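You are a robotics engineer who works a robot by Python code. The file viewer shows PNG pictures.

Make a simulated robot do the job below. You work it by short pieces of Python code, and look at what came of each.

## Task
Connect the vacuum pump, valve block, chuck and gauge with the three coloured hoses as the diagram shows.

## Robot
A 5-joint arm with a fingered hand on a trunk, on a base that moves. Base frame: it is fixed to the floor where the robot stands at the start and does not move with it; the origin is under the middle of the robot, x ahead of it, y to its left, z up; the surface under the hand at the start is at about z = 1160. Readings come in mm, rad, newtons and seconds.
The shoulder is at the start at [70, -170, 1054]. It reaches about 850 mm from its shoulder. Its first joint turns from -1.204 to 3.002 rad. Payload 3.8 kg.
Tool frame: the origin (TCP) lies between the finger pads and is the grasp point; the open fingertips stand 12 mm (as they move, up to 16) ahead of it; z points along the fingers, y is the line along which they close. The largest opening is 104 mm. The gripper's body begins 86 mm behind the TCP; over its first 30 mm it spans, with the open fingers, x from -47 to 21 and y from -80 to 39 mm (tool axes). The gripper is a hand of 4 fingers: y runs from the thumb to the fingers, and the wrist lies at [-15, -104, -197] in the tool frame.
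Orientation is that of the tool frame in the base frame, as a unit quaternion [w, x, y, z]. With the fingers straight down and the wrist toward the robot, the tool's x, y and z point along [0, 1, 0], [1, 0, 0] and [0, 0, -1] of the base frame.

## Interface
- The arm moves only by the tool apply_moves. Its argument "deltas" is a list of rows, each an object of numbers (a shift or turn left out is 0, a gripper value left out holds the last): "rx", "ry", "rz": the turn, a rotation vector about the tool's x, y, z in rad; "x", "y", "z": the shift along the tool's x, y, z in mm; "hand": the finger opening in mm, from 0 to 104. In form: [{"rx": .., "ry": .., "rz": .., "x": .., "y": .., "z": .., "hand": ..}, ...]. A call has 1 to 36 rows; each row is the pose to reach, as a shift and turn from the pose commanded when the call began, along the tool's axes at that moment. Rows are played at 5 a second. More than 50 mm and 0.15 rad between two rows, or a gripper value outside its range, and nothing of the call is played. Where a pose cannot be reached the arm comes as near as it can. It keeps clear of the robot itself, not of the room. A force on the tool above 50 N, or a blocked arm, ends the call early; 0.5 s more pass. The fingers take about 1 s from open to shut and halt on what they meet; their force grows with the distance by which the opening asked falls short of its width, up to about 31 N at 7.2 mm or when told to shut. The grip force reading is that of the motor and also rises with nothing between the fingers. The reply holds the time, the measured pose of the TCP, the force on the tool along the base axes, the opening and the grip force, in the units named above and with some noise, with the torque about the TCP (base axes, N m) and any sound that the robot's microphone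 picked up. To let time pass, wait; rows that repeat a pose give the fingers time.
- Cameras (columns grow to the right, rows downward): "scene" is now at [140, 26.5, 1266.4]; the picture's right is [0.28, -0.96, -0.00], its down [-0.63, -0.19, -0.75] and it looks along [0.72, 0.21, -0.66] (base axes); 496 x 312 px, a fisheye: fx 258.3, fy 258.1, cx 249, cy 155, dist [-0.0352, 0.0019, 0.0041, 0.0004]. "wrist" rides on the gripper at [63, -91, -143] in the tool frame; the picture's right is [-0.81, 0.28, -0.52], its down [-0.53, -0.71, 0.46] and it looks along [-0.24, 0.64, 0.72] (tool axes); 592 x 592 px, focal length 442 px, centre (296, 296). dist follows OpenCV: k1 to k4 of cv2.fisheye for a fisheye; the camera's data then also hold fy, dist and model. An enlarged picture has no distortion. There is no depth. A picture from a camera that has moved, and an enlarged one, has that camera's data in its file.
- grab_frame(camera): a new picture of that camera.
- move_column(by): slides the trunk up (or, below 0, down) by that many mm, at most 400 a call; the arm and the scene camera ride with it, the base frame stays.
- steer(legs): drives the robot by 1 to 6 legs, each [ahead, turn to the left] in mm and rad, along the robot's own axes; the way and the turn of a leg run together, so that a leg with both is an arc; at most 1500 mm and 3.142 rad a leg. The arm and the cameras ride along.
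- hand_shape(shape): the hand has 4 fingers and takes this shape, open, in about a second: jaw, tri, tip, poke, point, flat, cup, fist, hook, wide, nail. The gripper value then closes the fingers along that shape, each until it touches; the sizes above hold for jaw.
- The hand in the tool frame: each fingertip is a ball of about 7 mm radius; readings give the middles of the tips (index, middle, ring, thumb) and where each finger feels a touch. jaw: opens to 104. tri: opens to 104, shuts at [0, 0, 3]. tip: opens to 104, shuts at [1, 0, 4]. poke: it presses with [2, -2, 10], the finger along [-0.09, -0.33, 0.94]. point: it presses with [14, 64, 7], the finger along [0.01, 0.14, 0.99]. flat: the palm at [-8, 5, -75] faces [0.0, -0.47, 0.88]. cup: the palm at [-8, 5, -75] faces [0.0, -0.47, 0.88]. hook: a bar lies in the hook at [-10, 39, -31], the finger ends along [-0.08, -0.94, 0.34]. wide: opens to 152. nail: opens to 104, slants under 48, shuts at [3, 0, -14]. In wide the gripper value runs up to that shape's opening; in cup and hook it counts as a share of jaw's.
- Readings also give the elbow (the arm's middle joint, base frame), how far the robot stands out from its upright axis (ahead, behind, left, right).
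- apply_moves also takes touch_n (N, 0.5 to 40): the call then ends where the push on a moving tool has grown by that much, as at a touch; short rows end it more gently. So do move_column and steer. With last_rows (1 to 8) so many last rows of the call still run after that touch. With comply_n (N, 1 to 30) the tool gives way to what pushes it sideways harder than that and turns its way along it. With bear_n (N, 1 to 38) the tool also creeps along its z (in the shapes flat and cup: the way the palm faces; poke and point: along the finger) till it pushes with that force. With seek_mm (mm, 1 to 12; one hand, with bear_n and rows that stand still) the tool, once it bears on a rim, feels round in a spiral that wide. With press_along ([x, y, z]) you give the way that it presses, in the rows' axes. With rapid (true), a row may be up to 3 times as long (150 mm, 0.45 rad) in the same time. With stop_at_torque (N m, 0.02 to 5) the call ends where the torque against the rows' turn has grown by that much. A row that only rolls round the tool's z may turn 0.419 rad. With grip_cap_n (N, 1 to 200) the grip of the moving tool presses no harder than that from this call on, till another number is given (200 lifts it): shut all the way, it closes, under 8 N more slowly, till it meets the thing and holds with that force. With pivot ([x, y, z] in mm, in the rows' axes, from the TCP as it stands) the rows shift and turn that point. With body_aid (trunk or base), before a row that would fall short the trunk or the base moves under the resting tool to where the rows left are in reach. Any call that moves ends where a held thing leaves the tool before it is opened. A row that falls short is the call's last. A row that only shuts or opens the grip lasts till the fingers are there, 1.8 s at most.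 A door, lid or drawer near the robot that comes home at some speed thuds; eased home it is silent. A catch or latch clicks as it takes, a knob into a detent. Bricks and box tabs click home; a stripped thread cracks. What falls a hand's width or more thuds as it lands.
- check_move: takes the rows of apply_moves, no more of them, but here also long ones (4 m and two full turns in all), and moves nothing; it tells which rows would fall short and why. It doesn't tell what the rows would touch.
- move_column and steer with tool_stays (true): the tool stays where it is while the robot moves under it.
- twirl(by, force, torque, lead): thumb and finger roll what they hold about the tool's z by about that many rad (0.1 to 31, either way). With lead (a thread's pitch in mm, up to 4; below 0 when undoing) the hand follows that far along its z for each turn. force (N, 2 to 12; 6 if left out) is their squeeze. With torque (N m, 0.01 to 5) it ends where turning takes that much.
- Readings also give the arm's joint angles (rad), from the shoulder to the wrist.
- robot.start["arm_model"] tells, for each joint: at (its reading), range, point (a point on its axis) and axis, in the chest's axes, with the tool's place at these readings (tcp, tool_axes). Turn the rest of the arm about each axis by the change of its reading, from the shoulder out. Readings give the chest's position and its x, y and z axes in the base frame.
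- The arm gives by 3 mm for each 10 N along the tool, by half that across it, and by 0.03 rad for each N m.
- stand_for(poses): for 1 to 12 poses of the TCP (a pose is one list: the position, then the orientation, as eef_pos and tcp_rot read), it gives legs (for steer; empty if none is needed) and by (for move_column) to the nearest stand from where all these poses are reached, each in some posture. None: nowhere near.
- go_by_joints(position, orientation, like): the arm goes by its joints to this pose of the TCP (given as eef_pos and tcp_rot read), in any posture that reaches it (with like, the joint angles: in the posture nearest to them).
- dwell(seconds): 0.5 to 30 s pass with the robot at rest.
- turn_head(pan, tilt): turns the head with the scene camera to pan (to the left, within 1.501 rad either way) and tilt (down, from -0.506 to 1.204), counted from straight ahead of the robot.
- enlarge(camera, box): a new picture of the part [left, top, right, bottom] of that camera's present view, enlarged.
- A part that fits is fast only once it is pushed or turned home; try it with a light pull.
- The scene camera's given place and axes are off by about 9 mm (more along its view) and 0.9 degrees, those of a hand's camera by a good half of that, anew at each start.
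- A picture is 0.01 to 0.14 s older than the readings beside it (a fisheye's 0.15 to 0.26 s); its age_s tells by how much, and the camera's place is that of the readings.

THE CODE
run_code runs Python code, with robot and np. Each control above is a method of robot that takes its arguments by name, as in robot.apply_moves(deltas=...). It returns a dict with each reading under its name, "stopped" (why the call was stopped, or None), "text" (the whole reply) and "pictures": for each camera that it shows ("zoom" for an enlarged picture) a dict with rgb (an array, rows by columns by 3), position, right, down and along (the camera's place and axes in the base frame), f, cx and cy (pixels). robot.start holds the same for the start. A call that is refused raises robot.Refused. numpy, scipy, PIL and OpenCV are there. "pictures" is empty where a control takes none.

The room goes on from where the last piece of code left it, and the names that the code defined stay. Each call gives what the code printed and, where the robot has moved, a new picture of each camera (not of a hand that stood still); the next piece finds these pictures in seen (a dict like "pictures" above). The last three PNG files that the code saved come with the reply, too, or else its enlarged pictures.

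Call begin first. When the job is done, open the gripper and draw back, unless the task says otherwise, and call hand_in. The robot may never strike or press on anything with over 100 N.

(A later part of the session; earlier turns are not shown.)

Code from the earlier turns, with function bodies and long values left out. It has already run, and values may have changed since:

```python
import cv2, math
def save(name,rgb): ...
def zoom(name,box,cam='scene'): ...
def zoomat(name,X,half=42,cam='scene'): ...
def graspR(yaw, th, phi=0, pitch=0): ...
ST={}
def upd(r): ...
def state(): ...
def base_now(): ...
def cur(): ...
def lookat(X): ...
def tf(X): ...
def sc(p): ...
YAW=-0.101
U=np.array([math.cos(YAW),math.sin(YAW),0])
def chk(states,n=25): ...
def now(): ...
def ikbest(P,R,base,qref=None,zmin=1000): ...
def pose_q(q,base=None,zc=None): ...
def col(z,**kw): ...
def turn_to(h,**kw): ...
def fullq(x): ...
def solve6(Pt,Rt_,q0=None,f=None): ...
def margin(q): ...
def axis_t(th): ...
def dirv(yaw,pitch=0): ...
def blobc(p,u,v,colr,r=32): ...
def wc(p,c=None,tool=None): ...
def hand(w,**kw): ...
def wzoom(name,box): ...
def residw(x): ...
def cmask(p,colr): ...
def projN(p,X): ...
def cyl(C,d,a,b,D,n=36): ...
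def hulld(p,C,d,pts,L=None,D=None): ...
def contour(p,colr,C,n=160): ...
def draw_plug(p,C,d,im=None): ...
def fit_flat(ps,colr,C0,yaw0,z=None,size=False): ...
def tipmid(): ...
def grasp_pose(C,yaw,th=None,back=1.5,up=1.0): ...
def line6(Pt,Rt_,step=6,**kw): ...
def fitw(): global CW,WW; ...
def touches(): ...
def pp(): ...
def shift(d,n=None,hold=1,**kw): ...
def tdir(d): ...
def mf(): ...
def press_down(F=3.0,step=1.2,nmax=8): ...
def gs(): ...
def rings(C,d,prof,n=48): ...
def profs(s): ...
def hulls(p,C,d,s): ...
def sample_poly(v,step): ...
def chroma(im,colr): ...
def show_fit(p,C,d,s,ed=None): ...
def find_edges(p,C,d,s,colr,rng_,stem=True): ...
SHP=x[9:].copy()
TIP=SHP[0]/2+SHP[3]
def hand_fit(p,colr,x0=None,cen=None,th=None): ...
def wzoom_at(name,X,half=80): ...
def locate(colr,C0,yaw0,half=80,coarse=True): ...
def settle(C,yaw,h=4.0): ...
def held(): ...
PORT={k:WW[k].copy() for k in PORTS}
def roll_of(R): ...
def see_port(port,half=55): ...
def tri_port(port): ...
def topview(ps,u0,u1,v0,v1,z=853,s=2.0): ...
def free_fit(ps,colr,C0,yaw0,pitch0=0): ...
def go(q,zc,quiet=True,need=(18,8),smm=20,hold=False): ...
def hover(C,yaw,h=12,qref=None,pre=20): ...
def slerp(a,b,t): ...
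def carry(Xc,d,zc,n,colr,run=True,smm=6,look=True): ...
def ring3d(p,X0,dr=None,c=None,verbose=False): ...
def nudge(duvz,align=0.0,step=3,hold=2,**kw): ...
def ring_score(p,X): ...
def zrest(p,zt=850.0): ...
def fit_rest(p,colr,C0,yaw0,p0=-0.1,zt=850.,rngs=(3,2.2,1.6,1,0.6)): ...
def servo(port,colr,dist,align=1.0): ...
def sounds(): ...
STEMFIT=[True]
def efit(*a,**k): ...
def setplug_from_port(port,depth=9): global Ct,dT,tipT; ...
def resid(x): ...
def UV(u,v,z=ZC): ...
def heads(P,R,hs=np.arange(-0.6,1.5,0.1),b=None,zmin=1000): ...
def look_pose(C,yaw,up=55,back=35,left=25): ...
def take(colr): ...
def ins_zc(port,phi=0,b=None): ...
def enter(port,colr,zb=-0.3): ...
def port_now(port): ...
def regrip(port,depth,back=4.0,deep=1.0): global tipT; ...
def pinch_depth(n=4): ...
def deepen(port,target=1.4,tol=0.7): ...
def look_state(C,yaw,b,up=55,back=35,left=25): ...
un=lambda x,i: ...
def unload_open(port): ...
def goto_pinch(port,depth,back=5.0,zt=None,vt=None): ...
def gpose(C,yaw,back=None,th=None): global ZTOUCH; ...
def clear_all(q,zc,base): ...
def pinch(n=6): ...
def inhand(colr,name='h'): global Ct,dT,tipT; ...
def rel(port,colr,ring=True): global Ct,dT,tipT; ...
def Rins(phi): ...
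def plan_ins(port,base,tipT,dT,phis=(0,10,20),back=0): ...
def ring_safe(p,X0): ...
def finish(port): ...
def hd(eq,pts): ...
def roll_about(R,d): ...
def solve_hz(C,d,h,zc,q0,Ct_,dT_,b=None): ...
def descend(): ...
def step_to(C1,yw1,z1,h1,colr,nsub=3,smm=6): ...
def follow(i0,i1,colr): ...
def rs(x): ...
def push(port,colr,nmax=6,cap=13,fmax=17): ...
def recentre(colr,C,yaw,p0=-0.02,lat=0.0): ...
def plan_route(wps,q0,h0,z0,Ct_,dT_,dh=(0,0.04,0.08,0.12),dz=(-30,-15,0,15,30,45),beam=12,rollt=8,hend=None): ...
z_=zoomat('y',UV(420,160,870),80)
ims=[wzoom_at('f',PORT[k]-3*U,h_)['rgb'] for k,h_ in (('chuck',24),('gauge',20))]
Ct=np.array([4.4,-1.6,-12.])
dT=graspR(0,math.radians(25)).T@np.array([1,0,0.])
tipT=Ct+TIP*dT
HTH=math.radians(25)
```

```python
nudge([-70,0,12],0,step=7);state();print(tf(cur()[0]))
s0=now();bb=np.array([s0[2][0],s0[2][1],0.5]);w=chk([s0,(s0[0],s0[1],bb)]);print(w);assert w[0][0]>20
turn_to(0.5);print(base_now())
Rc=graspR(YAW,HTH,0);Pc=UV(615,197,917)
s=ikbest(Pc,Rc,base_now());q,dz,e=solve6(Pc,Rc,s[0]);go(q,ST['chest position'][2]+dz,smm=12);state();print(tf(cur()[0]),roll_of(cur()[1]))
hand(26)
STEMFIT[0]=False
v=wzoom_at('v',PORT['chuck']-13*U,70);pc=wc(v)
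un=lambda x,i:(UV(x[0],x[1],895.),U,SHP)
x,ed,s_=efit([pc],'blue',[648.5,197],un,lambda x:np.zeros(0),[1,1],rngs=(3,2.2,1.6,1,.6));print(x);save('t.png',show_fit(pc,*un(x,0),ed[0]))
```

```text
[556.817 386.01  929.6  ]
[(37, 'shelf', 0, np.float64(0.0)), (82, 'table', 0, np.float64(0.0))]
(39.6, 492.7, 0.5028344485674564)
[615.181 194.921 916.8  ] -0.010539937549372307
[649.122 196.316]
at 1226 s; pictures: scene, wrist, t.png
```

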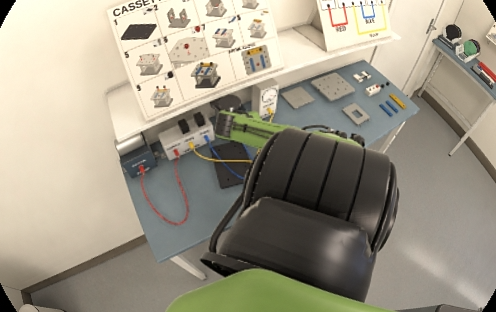

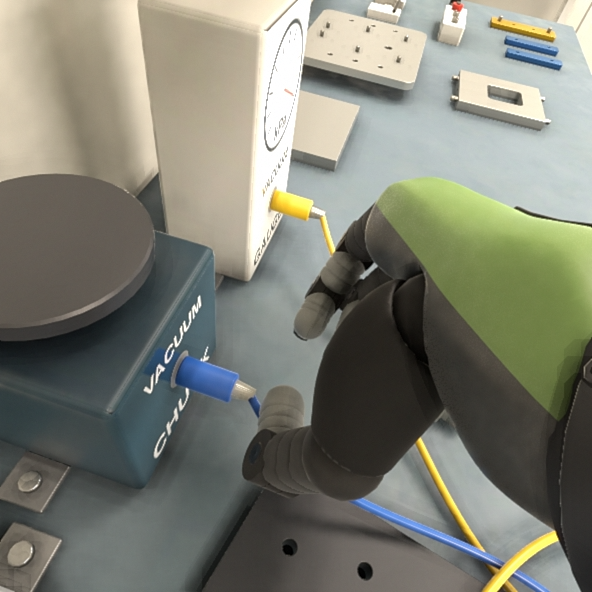

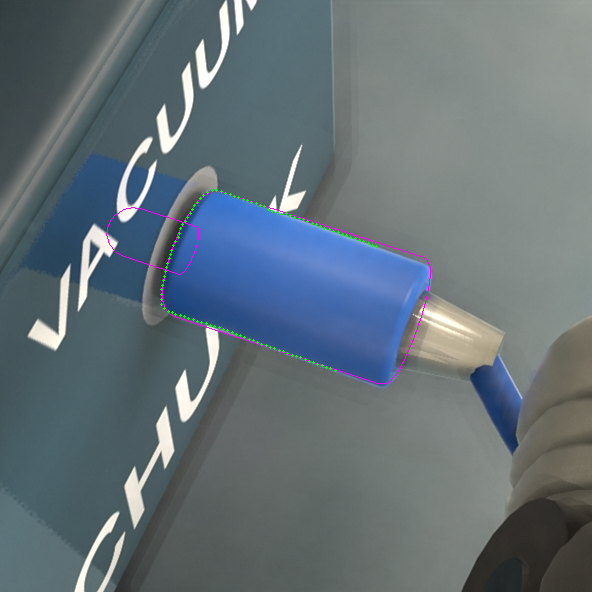

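```python
P,R=cur();dT=R.T@U;tipT=tipmid();c_=tf(P+R@tipT);print(c_)
nudge([645.5-c_[0],196.3-c_[1],-4],0,step=4);state()
upd(robot.move_column(by=-14,touch_n=3));state();print(ST['stopped'],touches())
P,R=cur();c_=tf(P+R@tipmid());print(c_)
v=wzoom_at('v',PORT['chuck']-13*U,70);pc=wc(v);x,ed,s_=efit([pc],'blue',x,un,lambda x:np.zeros(0),[1,1],rngs=(3,2.2,1.6,1,.6));print(x)
assert abs(x[1]-c_[1])<4
nudge([x[0]-3-c_[0],x[1]-c_[1],895.2-c_[2]],0,step=1.5,touch_n=3);state();P,R=cur();print(tf(P+R@tipmid()),tf(P),ST['stopped'],touches(),tf(mf()))
save('t.png',wzoom('a',[190,280,350,440])['rgb'])
```

```text
[611.186 195.511 930.891]
None []
[645.024 196.651 913.305]
[647.981 198.078]
[644.733 197.691 893.091] [648.641 198.01  878.9  ] None [] [-0.031 -0.094 -0.32 ]
at 1234 s; pictures: scene, wrist, t.png
```

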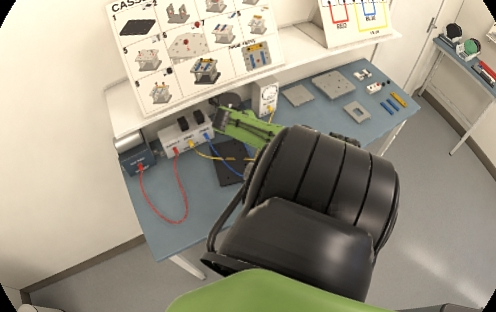

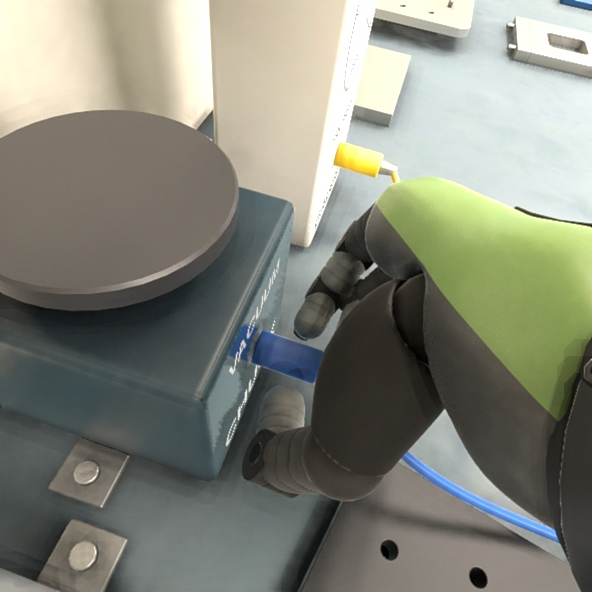

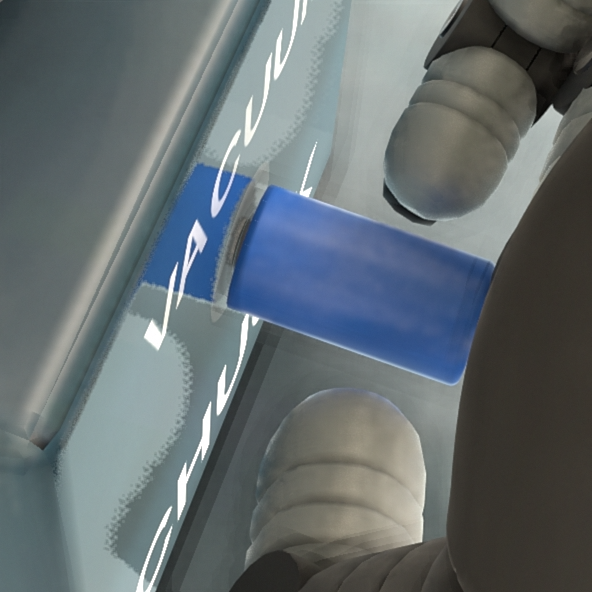

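```python
setplug_from_port('chuck',9)
nudge([0,-1.2,2.4],0,step=1.0);state();P,R=cur();print(tf(P+R@tipmid()),tf(P))
upd(robot.apply_moves(deltas=[{'hand':0}]*3,grip_cap_n=8));state();gs();print(tf(mf()))
ims=[wzoom('a',[225,320,305,400])['rgb']]
upd(robot.apply_moves(deltas=[{'hand':0}]*2,grip_cap_n=15));gs();print(tf(mf()))
for i in range(7):
    F=tf(mf());nudge([1.5,float(np.clip(F[1]*0.15,-.4,.4)),float(np.clip(F[2]*0.15,-.5,.5))],0,step=0.8);F=tf(mf());print('seat F',F.round(1),sounds(),tf(cur()[0]).round(1),touches())
    if F[0]<-10: break
ims.append(wzoom('a',[225,320,305,400])['rgb'])
for i in range(5):
    nudge([-1.5,0,0],0,step=0.8);F=tf(mf());print(F.round(1))
    if F[0]>-4.5: break
upd(robot.apply_moves(deltas=[{'hand':w} for w in (12,18,26,26)],grip_cap_n=8));state();gs();print(tf(mf()),tf(cur()[0]))
ims.append(wzoom('a',[225,320,305,400])['rgb'])
save('t.png',np.hstack(ims))
```

```text
[644.342 199.215 896.608] [648.191 199.473 882.4  ]
w 7.7 F 7.6 [2.8, 9.4, -13.6] [1.6, -13.4, -15.4] ['touch: [[2.6, 5.7, -12.4], -, -, [2.2, -7.8, -14.7]]'] None
[-0.55  -2.307  0.27 ]
w 7.1 F 15.2 [2.8, 9.4, -13.6] [3.0, -12.9, -15.4] ['touch: [[2.6, 6.1, -10.2], -, -, [1.3, -8.1, -13.1]]'] None
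[-0.662 -1.605  0.38 ]
seat F [-2.  -2.2 -0.2] [] [648.1 199.1 882.5] ['touch: [[2.5, 5.5, -9.8], -, -, [1.6, -7.0, -13.0]]']
seat F [-5.7 -1.5  0.1] [] [648.4 198.2 883.2] ['touch: [[3.0, 6.1, -9.8], -, -, [1.9, -7.5, -12.8]]']
seat F [-7.5 -2.  -0.5] [] [649.  197.8 883.4] ['touch: [[2.7, 6.9, -10.2], -, -, [1.8, -7.2, -12.5]]']
seat F [-9.1 -0.7  0. ] [] [649.5 196.9 883.1] ['touch: [[2.0, 5.9, -9.7], -, -, [1.9, -8.6, -12.6]]']
seat F [-10.7  -0.3  -0.1] [] [650.  196.7 883.3] ['touch: [[2.2, 6.5, -9.7], -, -, [2.2, -7.9, -12.6]]']
[-8.1 -0.9 -0.1]
[-7.5 -1.4  0.2]
[-4.7 -1.  -0.1]
[-1.3 -2.3 -0.8]
w 26.5 F 0.0 [3.0, 20.7, -13.1] [2.6, -20.7, -14.8] [] None
[0.494 0.382 0.16 ] [650.013 198.351 884.   ]
at 1250 s; pictures: scene, wrist, t.png
```

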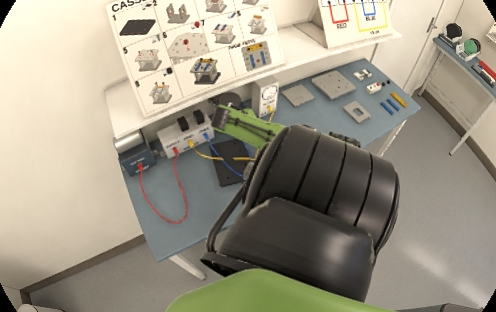

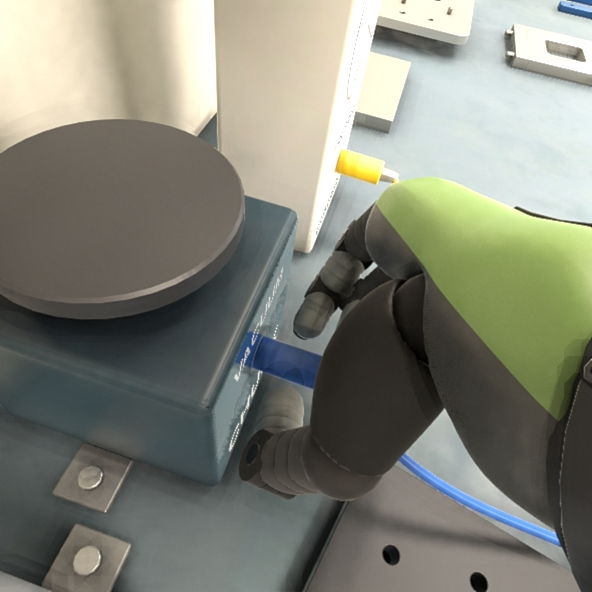

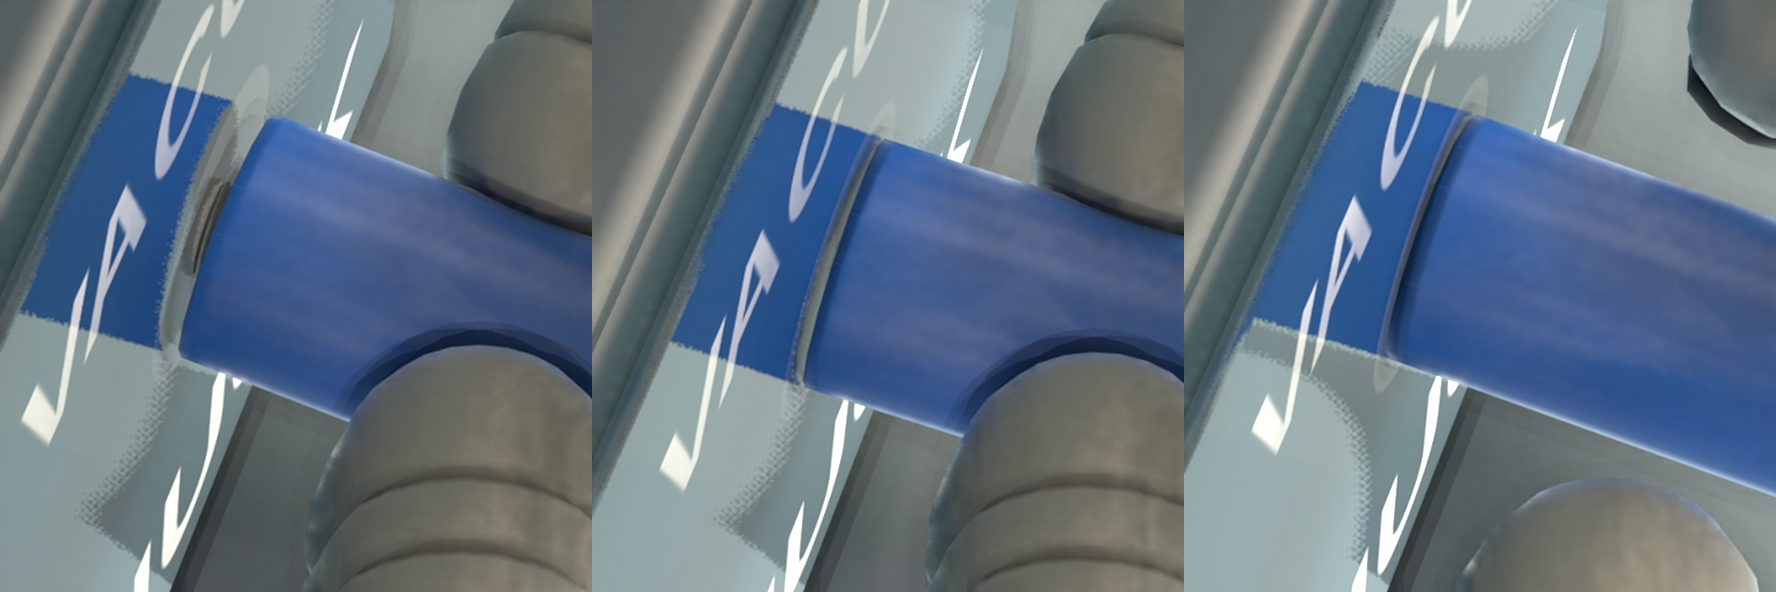

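```python
nudge([-5,0,8],0,step=2,touch_n=4);print(tf(mf()),touches(),ST['stopped'])
nudge([-6,0,8],0,step=2,touch_n=4);print(tf(mf()),touches(),ST['stopped'])
upd(robot.move_column(by=18,touch_n=4));print(ST['stopped'],touches())
nudge([-80,0,15],0,step=7);state();print(tf(cur()[0]))
qT=np.array([-0.3,0.7,0,2.15,0,-1.7,2.4]);zT=1460;P,R=pose_q(qT,now()[2],zT);print(tf(P))
go(qT,zT,need=(18,50));print(tf(cur()[0]))
s0=now();bb=np.array([s0[2][0],s0[2][1],-0.45]);w=chk([s0,(s0[0],s0[1],bb)]);print(w);assert w[0][0]>30 and w[1][0]>100
turn_to(-0.45);print(base_now(),tf(cur()[0]))
lookat(UV(560,320,880));z_=zoomat('fin',UV(560,320,880),110);save('t.png',cv2.resize(z_['rgb'],None,fx=2,fy=2,interpolation=cv2.INTER_CUBIC))
```

```text
[-0.392 -0.402  0.35 ] [] None
[ 0.068 -0.174  0.07 ] [] None
None []
[559.695 196.937 933.8  ]
[ 529.527  366.086 1044.336]
NOT CLEAR [(9, 'shelf', 1, np.float64(0.45)), (73, 'shelf', 2, np.float64(1.0))] 0.3071300000000001
Traceback (most recent call last):
  File "code205", line 6, in <module>
    go(qT,zT,need=(18,50));print(tf(cur()[0]))
    ~~^^^^^^^^^^^^^^^^^^^^
  File "code65", line 17, in go
    if w[0][0]<need[0] or w[1][0]<need[1] or margin(q)<0.03: print('NOT CLEAR',w,margin(q));raise RuntimeError('not clear')
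                                                                                            ^^^^^^^^^^^^^^^^^^^^^^^^^^^^^^^
RuntimeError: not clear
at 1258 s; pictures: scene, wrist
```

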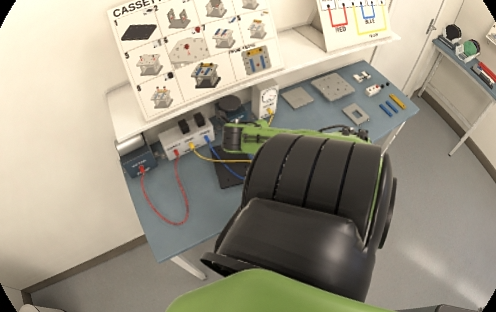

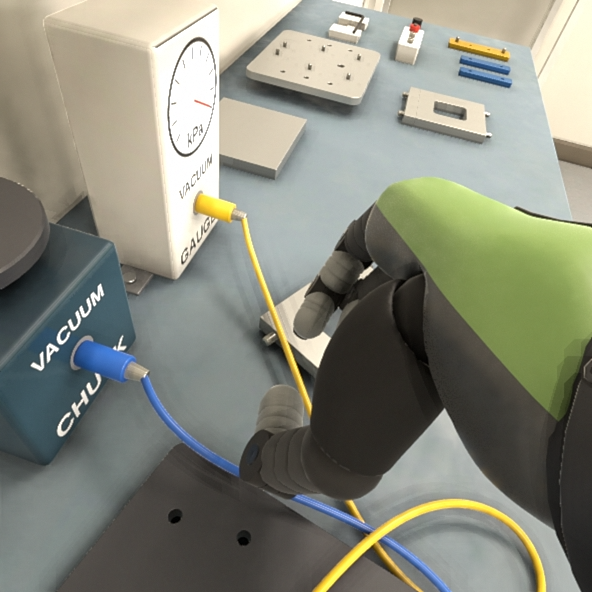

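```python
s0=now();bb=np.array([s0[2][0],s0[2][1],0.25]);w=chk([s0,(s0[0],s0[1]+10,s0[2]),(s0[0],s0[1]+10,bb)]);print(w);assert w[0][0]>20
col(s0[1]+10);turn_to(0.25,touch_n=5);print(base_now(),tf(cur()[0]),ST['stopped'])
col(1462)
s0=now();bb=np.array([s0[2][0],s0[2][1],-0.45]);w=chk([s0,(s0[0],s0[1],bb)]);print(w);assert w[0][0]>30 and w[1][0]>80
turn_to(-0.45);print(base_now(),tf(cur()[0]))
go(qT,zT,need=(30,50));print(tf(cur()[0]))
lookat(UV(560,320,880));z_=zoomat('fin',UV(560,320,880),110);save('t.png',cv2.resize(z_['rgb'],None,fx=2,fy=2,interpolation=cv2.INTER_CUBIC))
```

```text
[(25, 'shelf', 0, np.float64(0.96)), (86, 'table', 0, np.float64(0.0))]
(40.4, 492.7, 0.25050842655840133) [467.364  63.648 942.2  ] None
[(59, 'shelf', 0, np.float64(0.0)), (108, 'table', 0, np.float64(0.0))]
(39.7, 491.5, -0.4529145685680392) [  74.947 -142.469  955.9  ]
[ 196.638  -21.181 1044.7  ]
at 1269 s; pictures: scene, wrist, t.png
```

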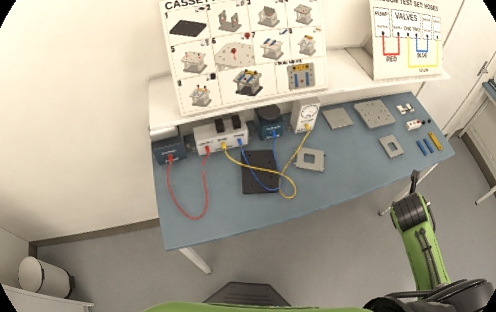

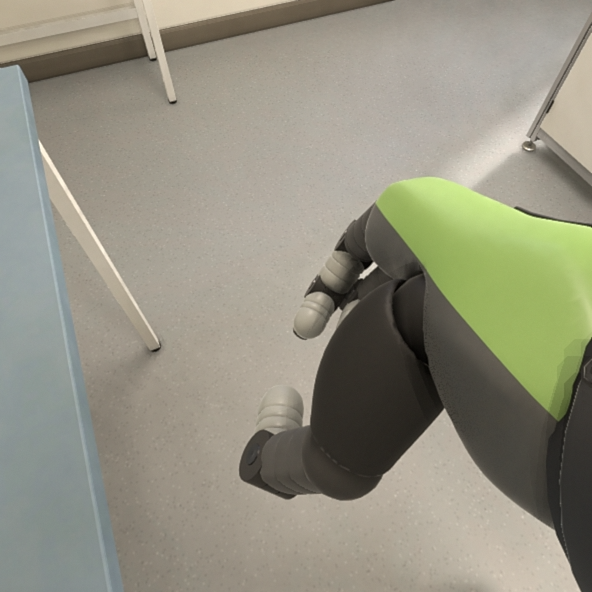

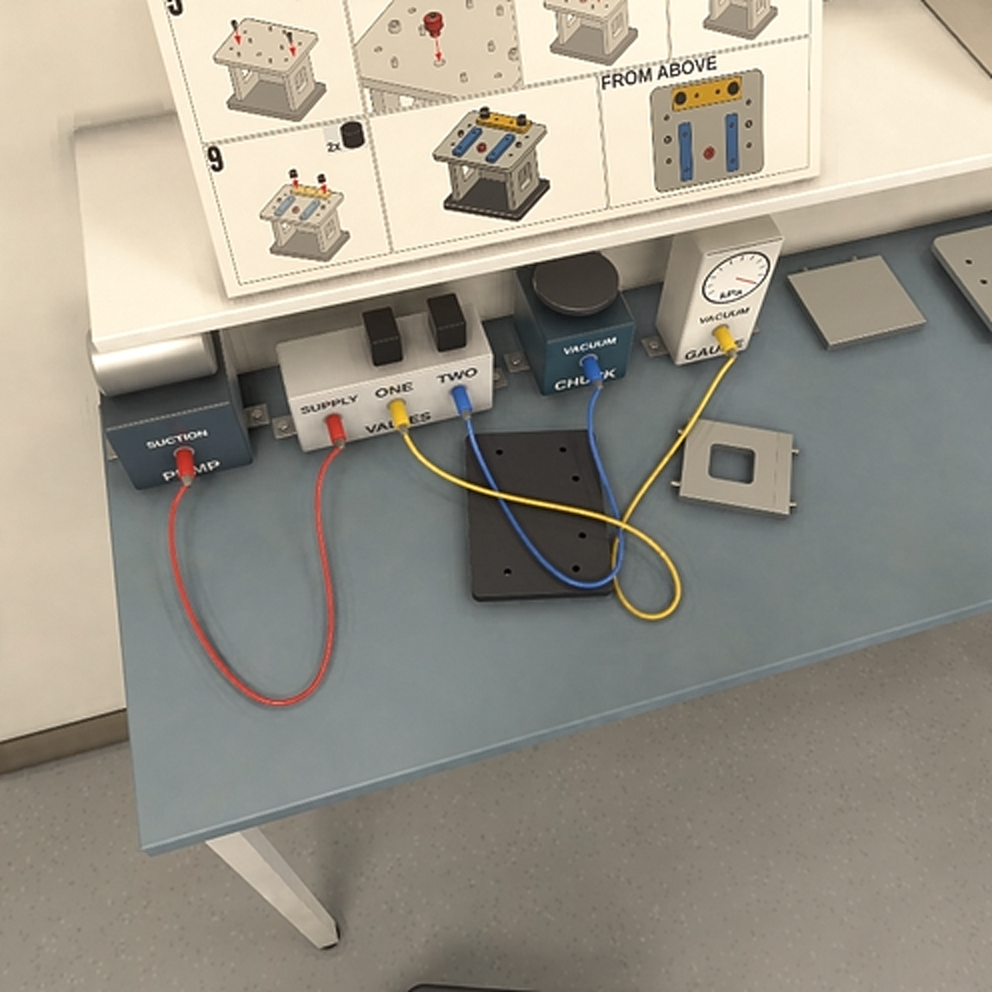

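```python
upd(robot.hand_shape(shape='jaw'));upd(robot.dwell(seconds=5));print(ST['gripper_width'],sounds())
d_=zoom('diag',[365,0,455,85],'scene')
save('t.png',cv2.resize(d_['rgb'],None,fx=2,fy=2,interpolation=cv2.INTER_CUBIC))
zoomat('fin2',UV(540,150,860),100)
tv=topview([sc('fin2')],330,720,-260,500,z=856,s=1.3)[0]
p0=robot.start['pictures']['scene'];tv0=topview([p0],330,720,-260,500,z=856,s=1.3)[0]
save('t2.png',np.vstack([tv,tv0]))
```

```text
96.3 []
at 1275 s; pictures: scene, wrist, t.png, t2.png
```

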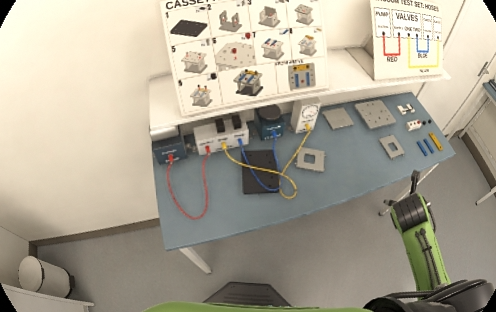

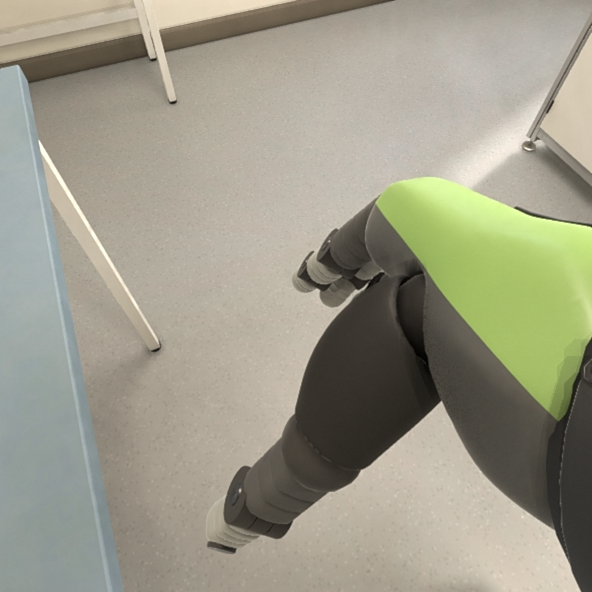

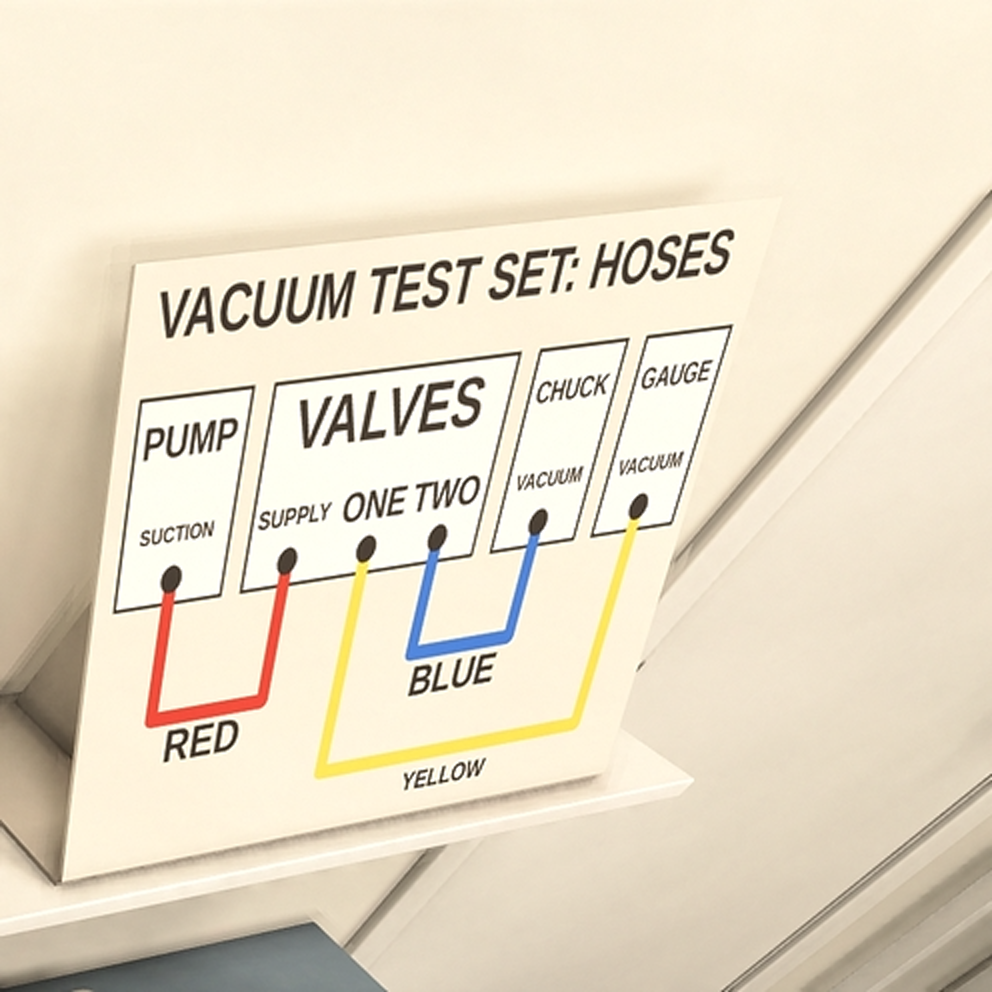

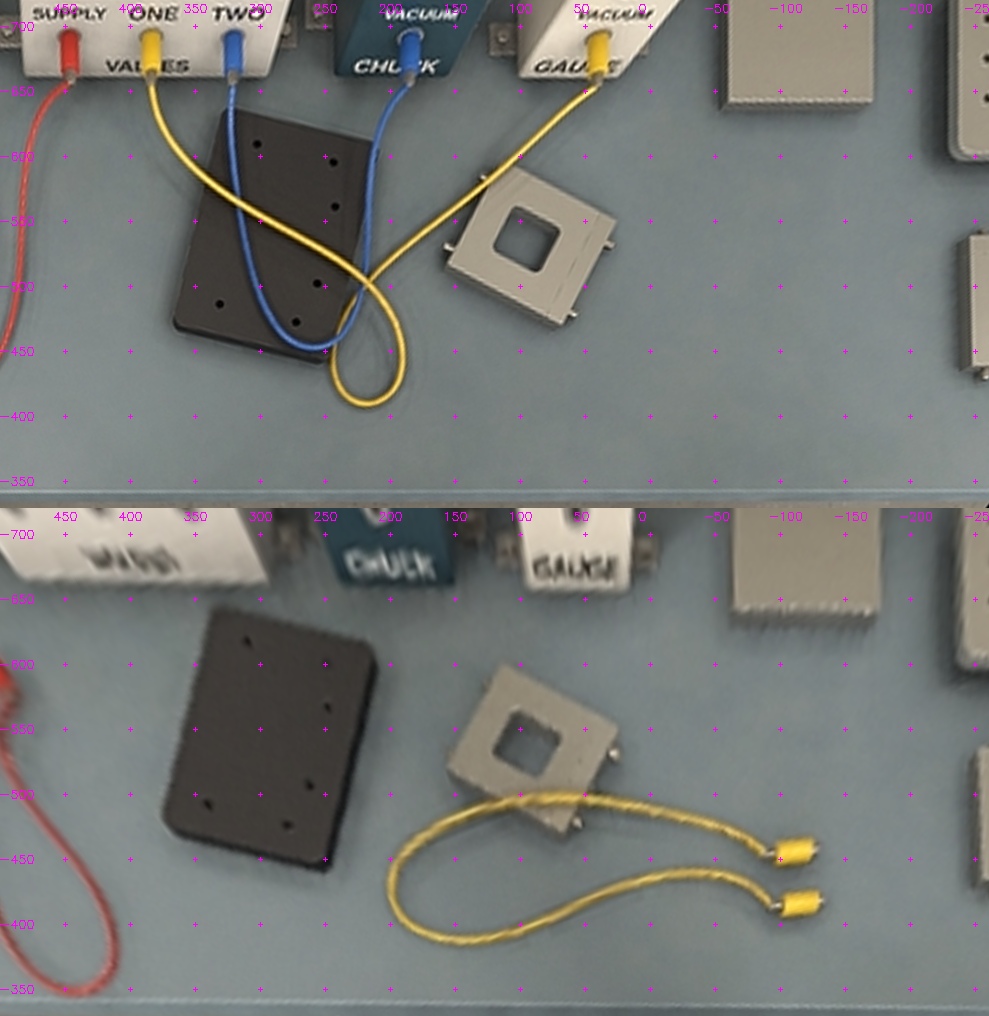

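Request:
hand_in()

```text
Handed in.
```

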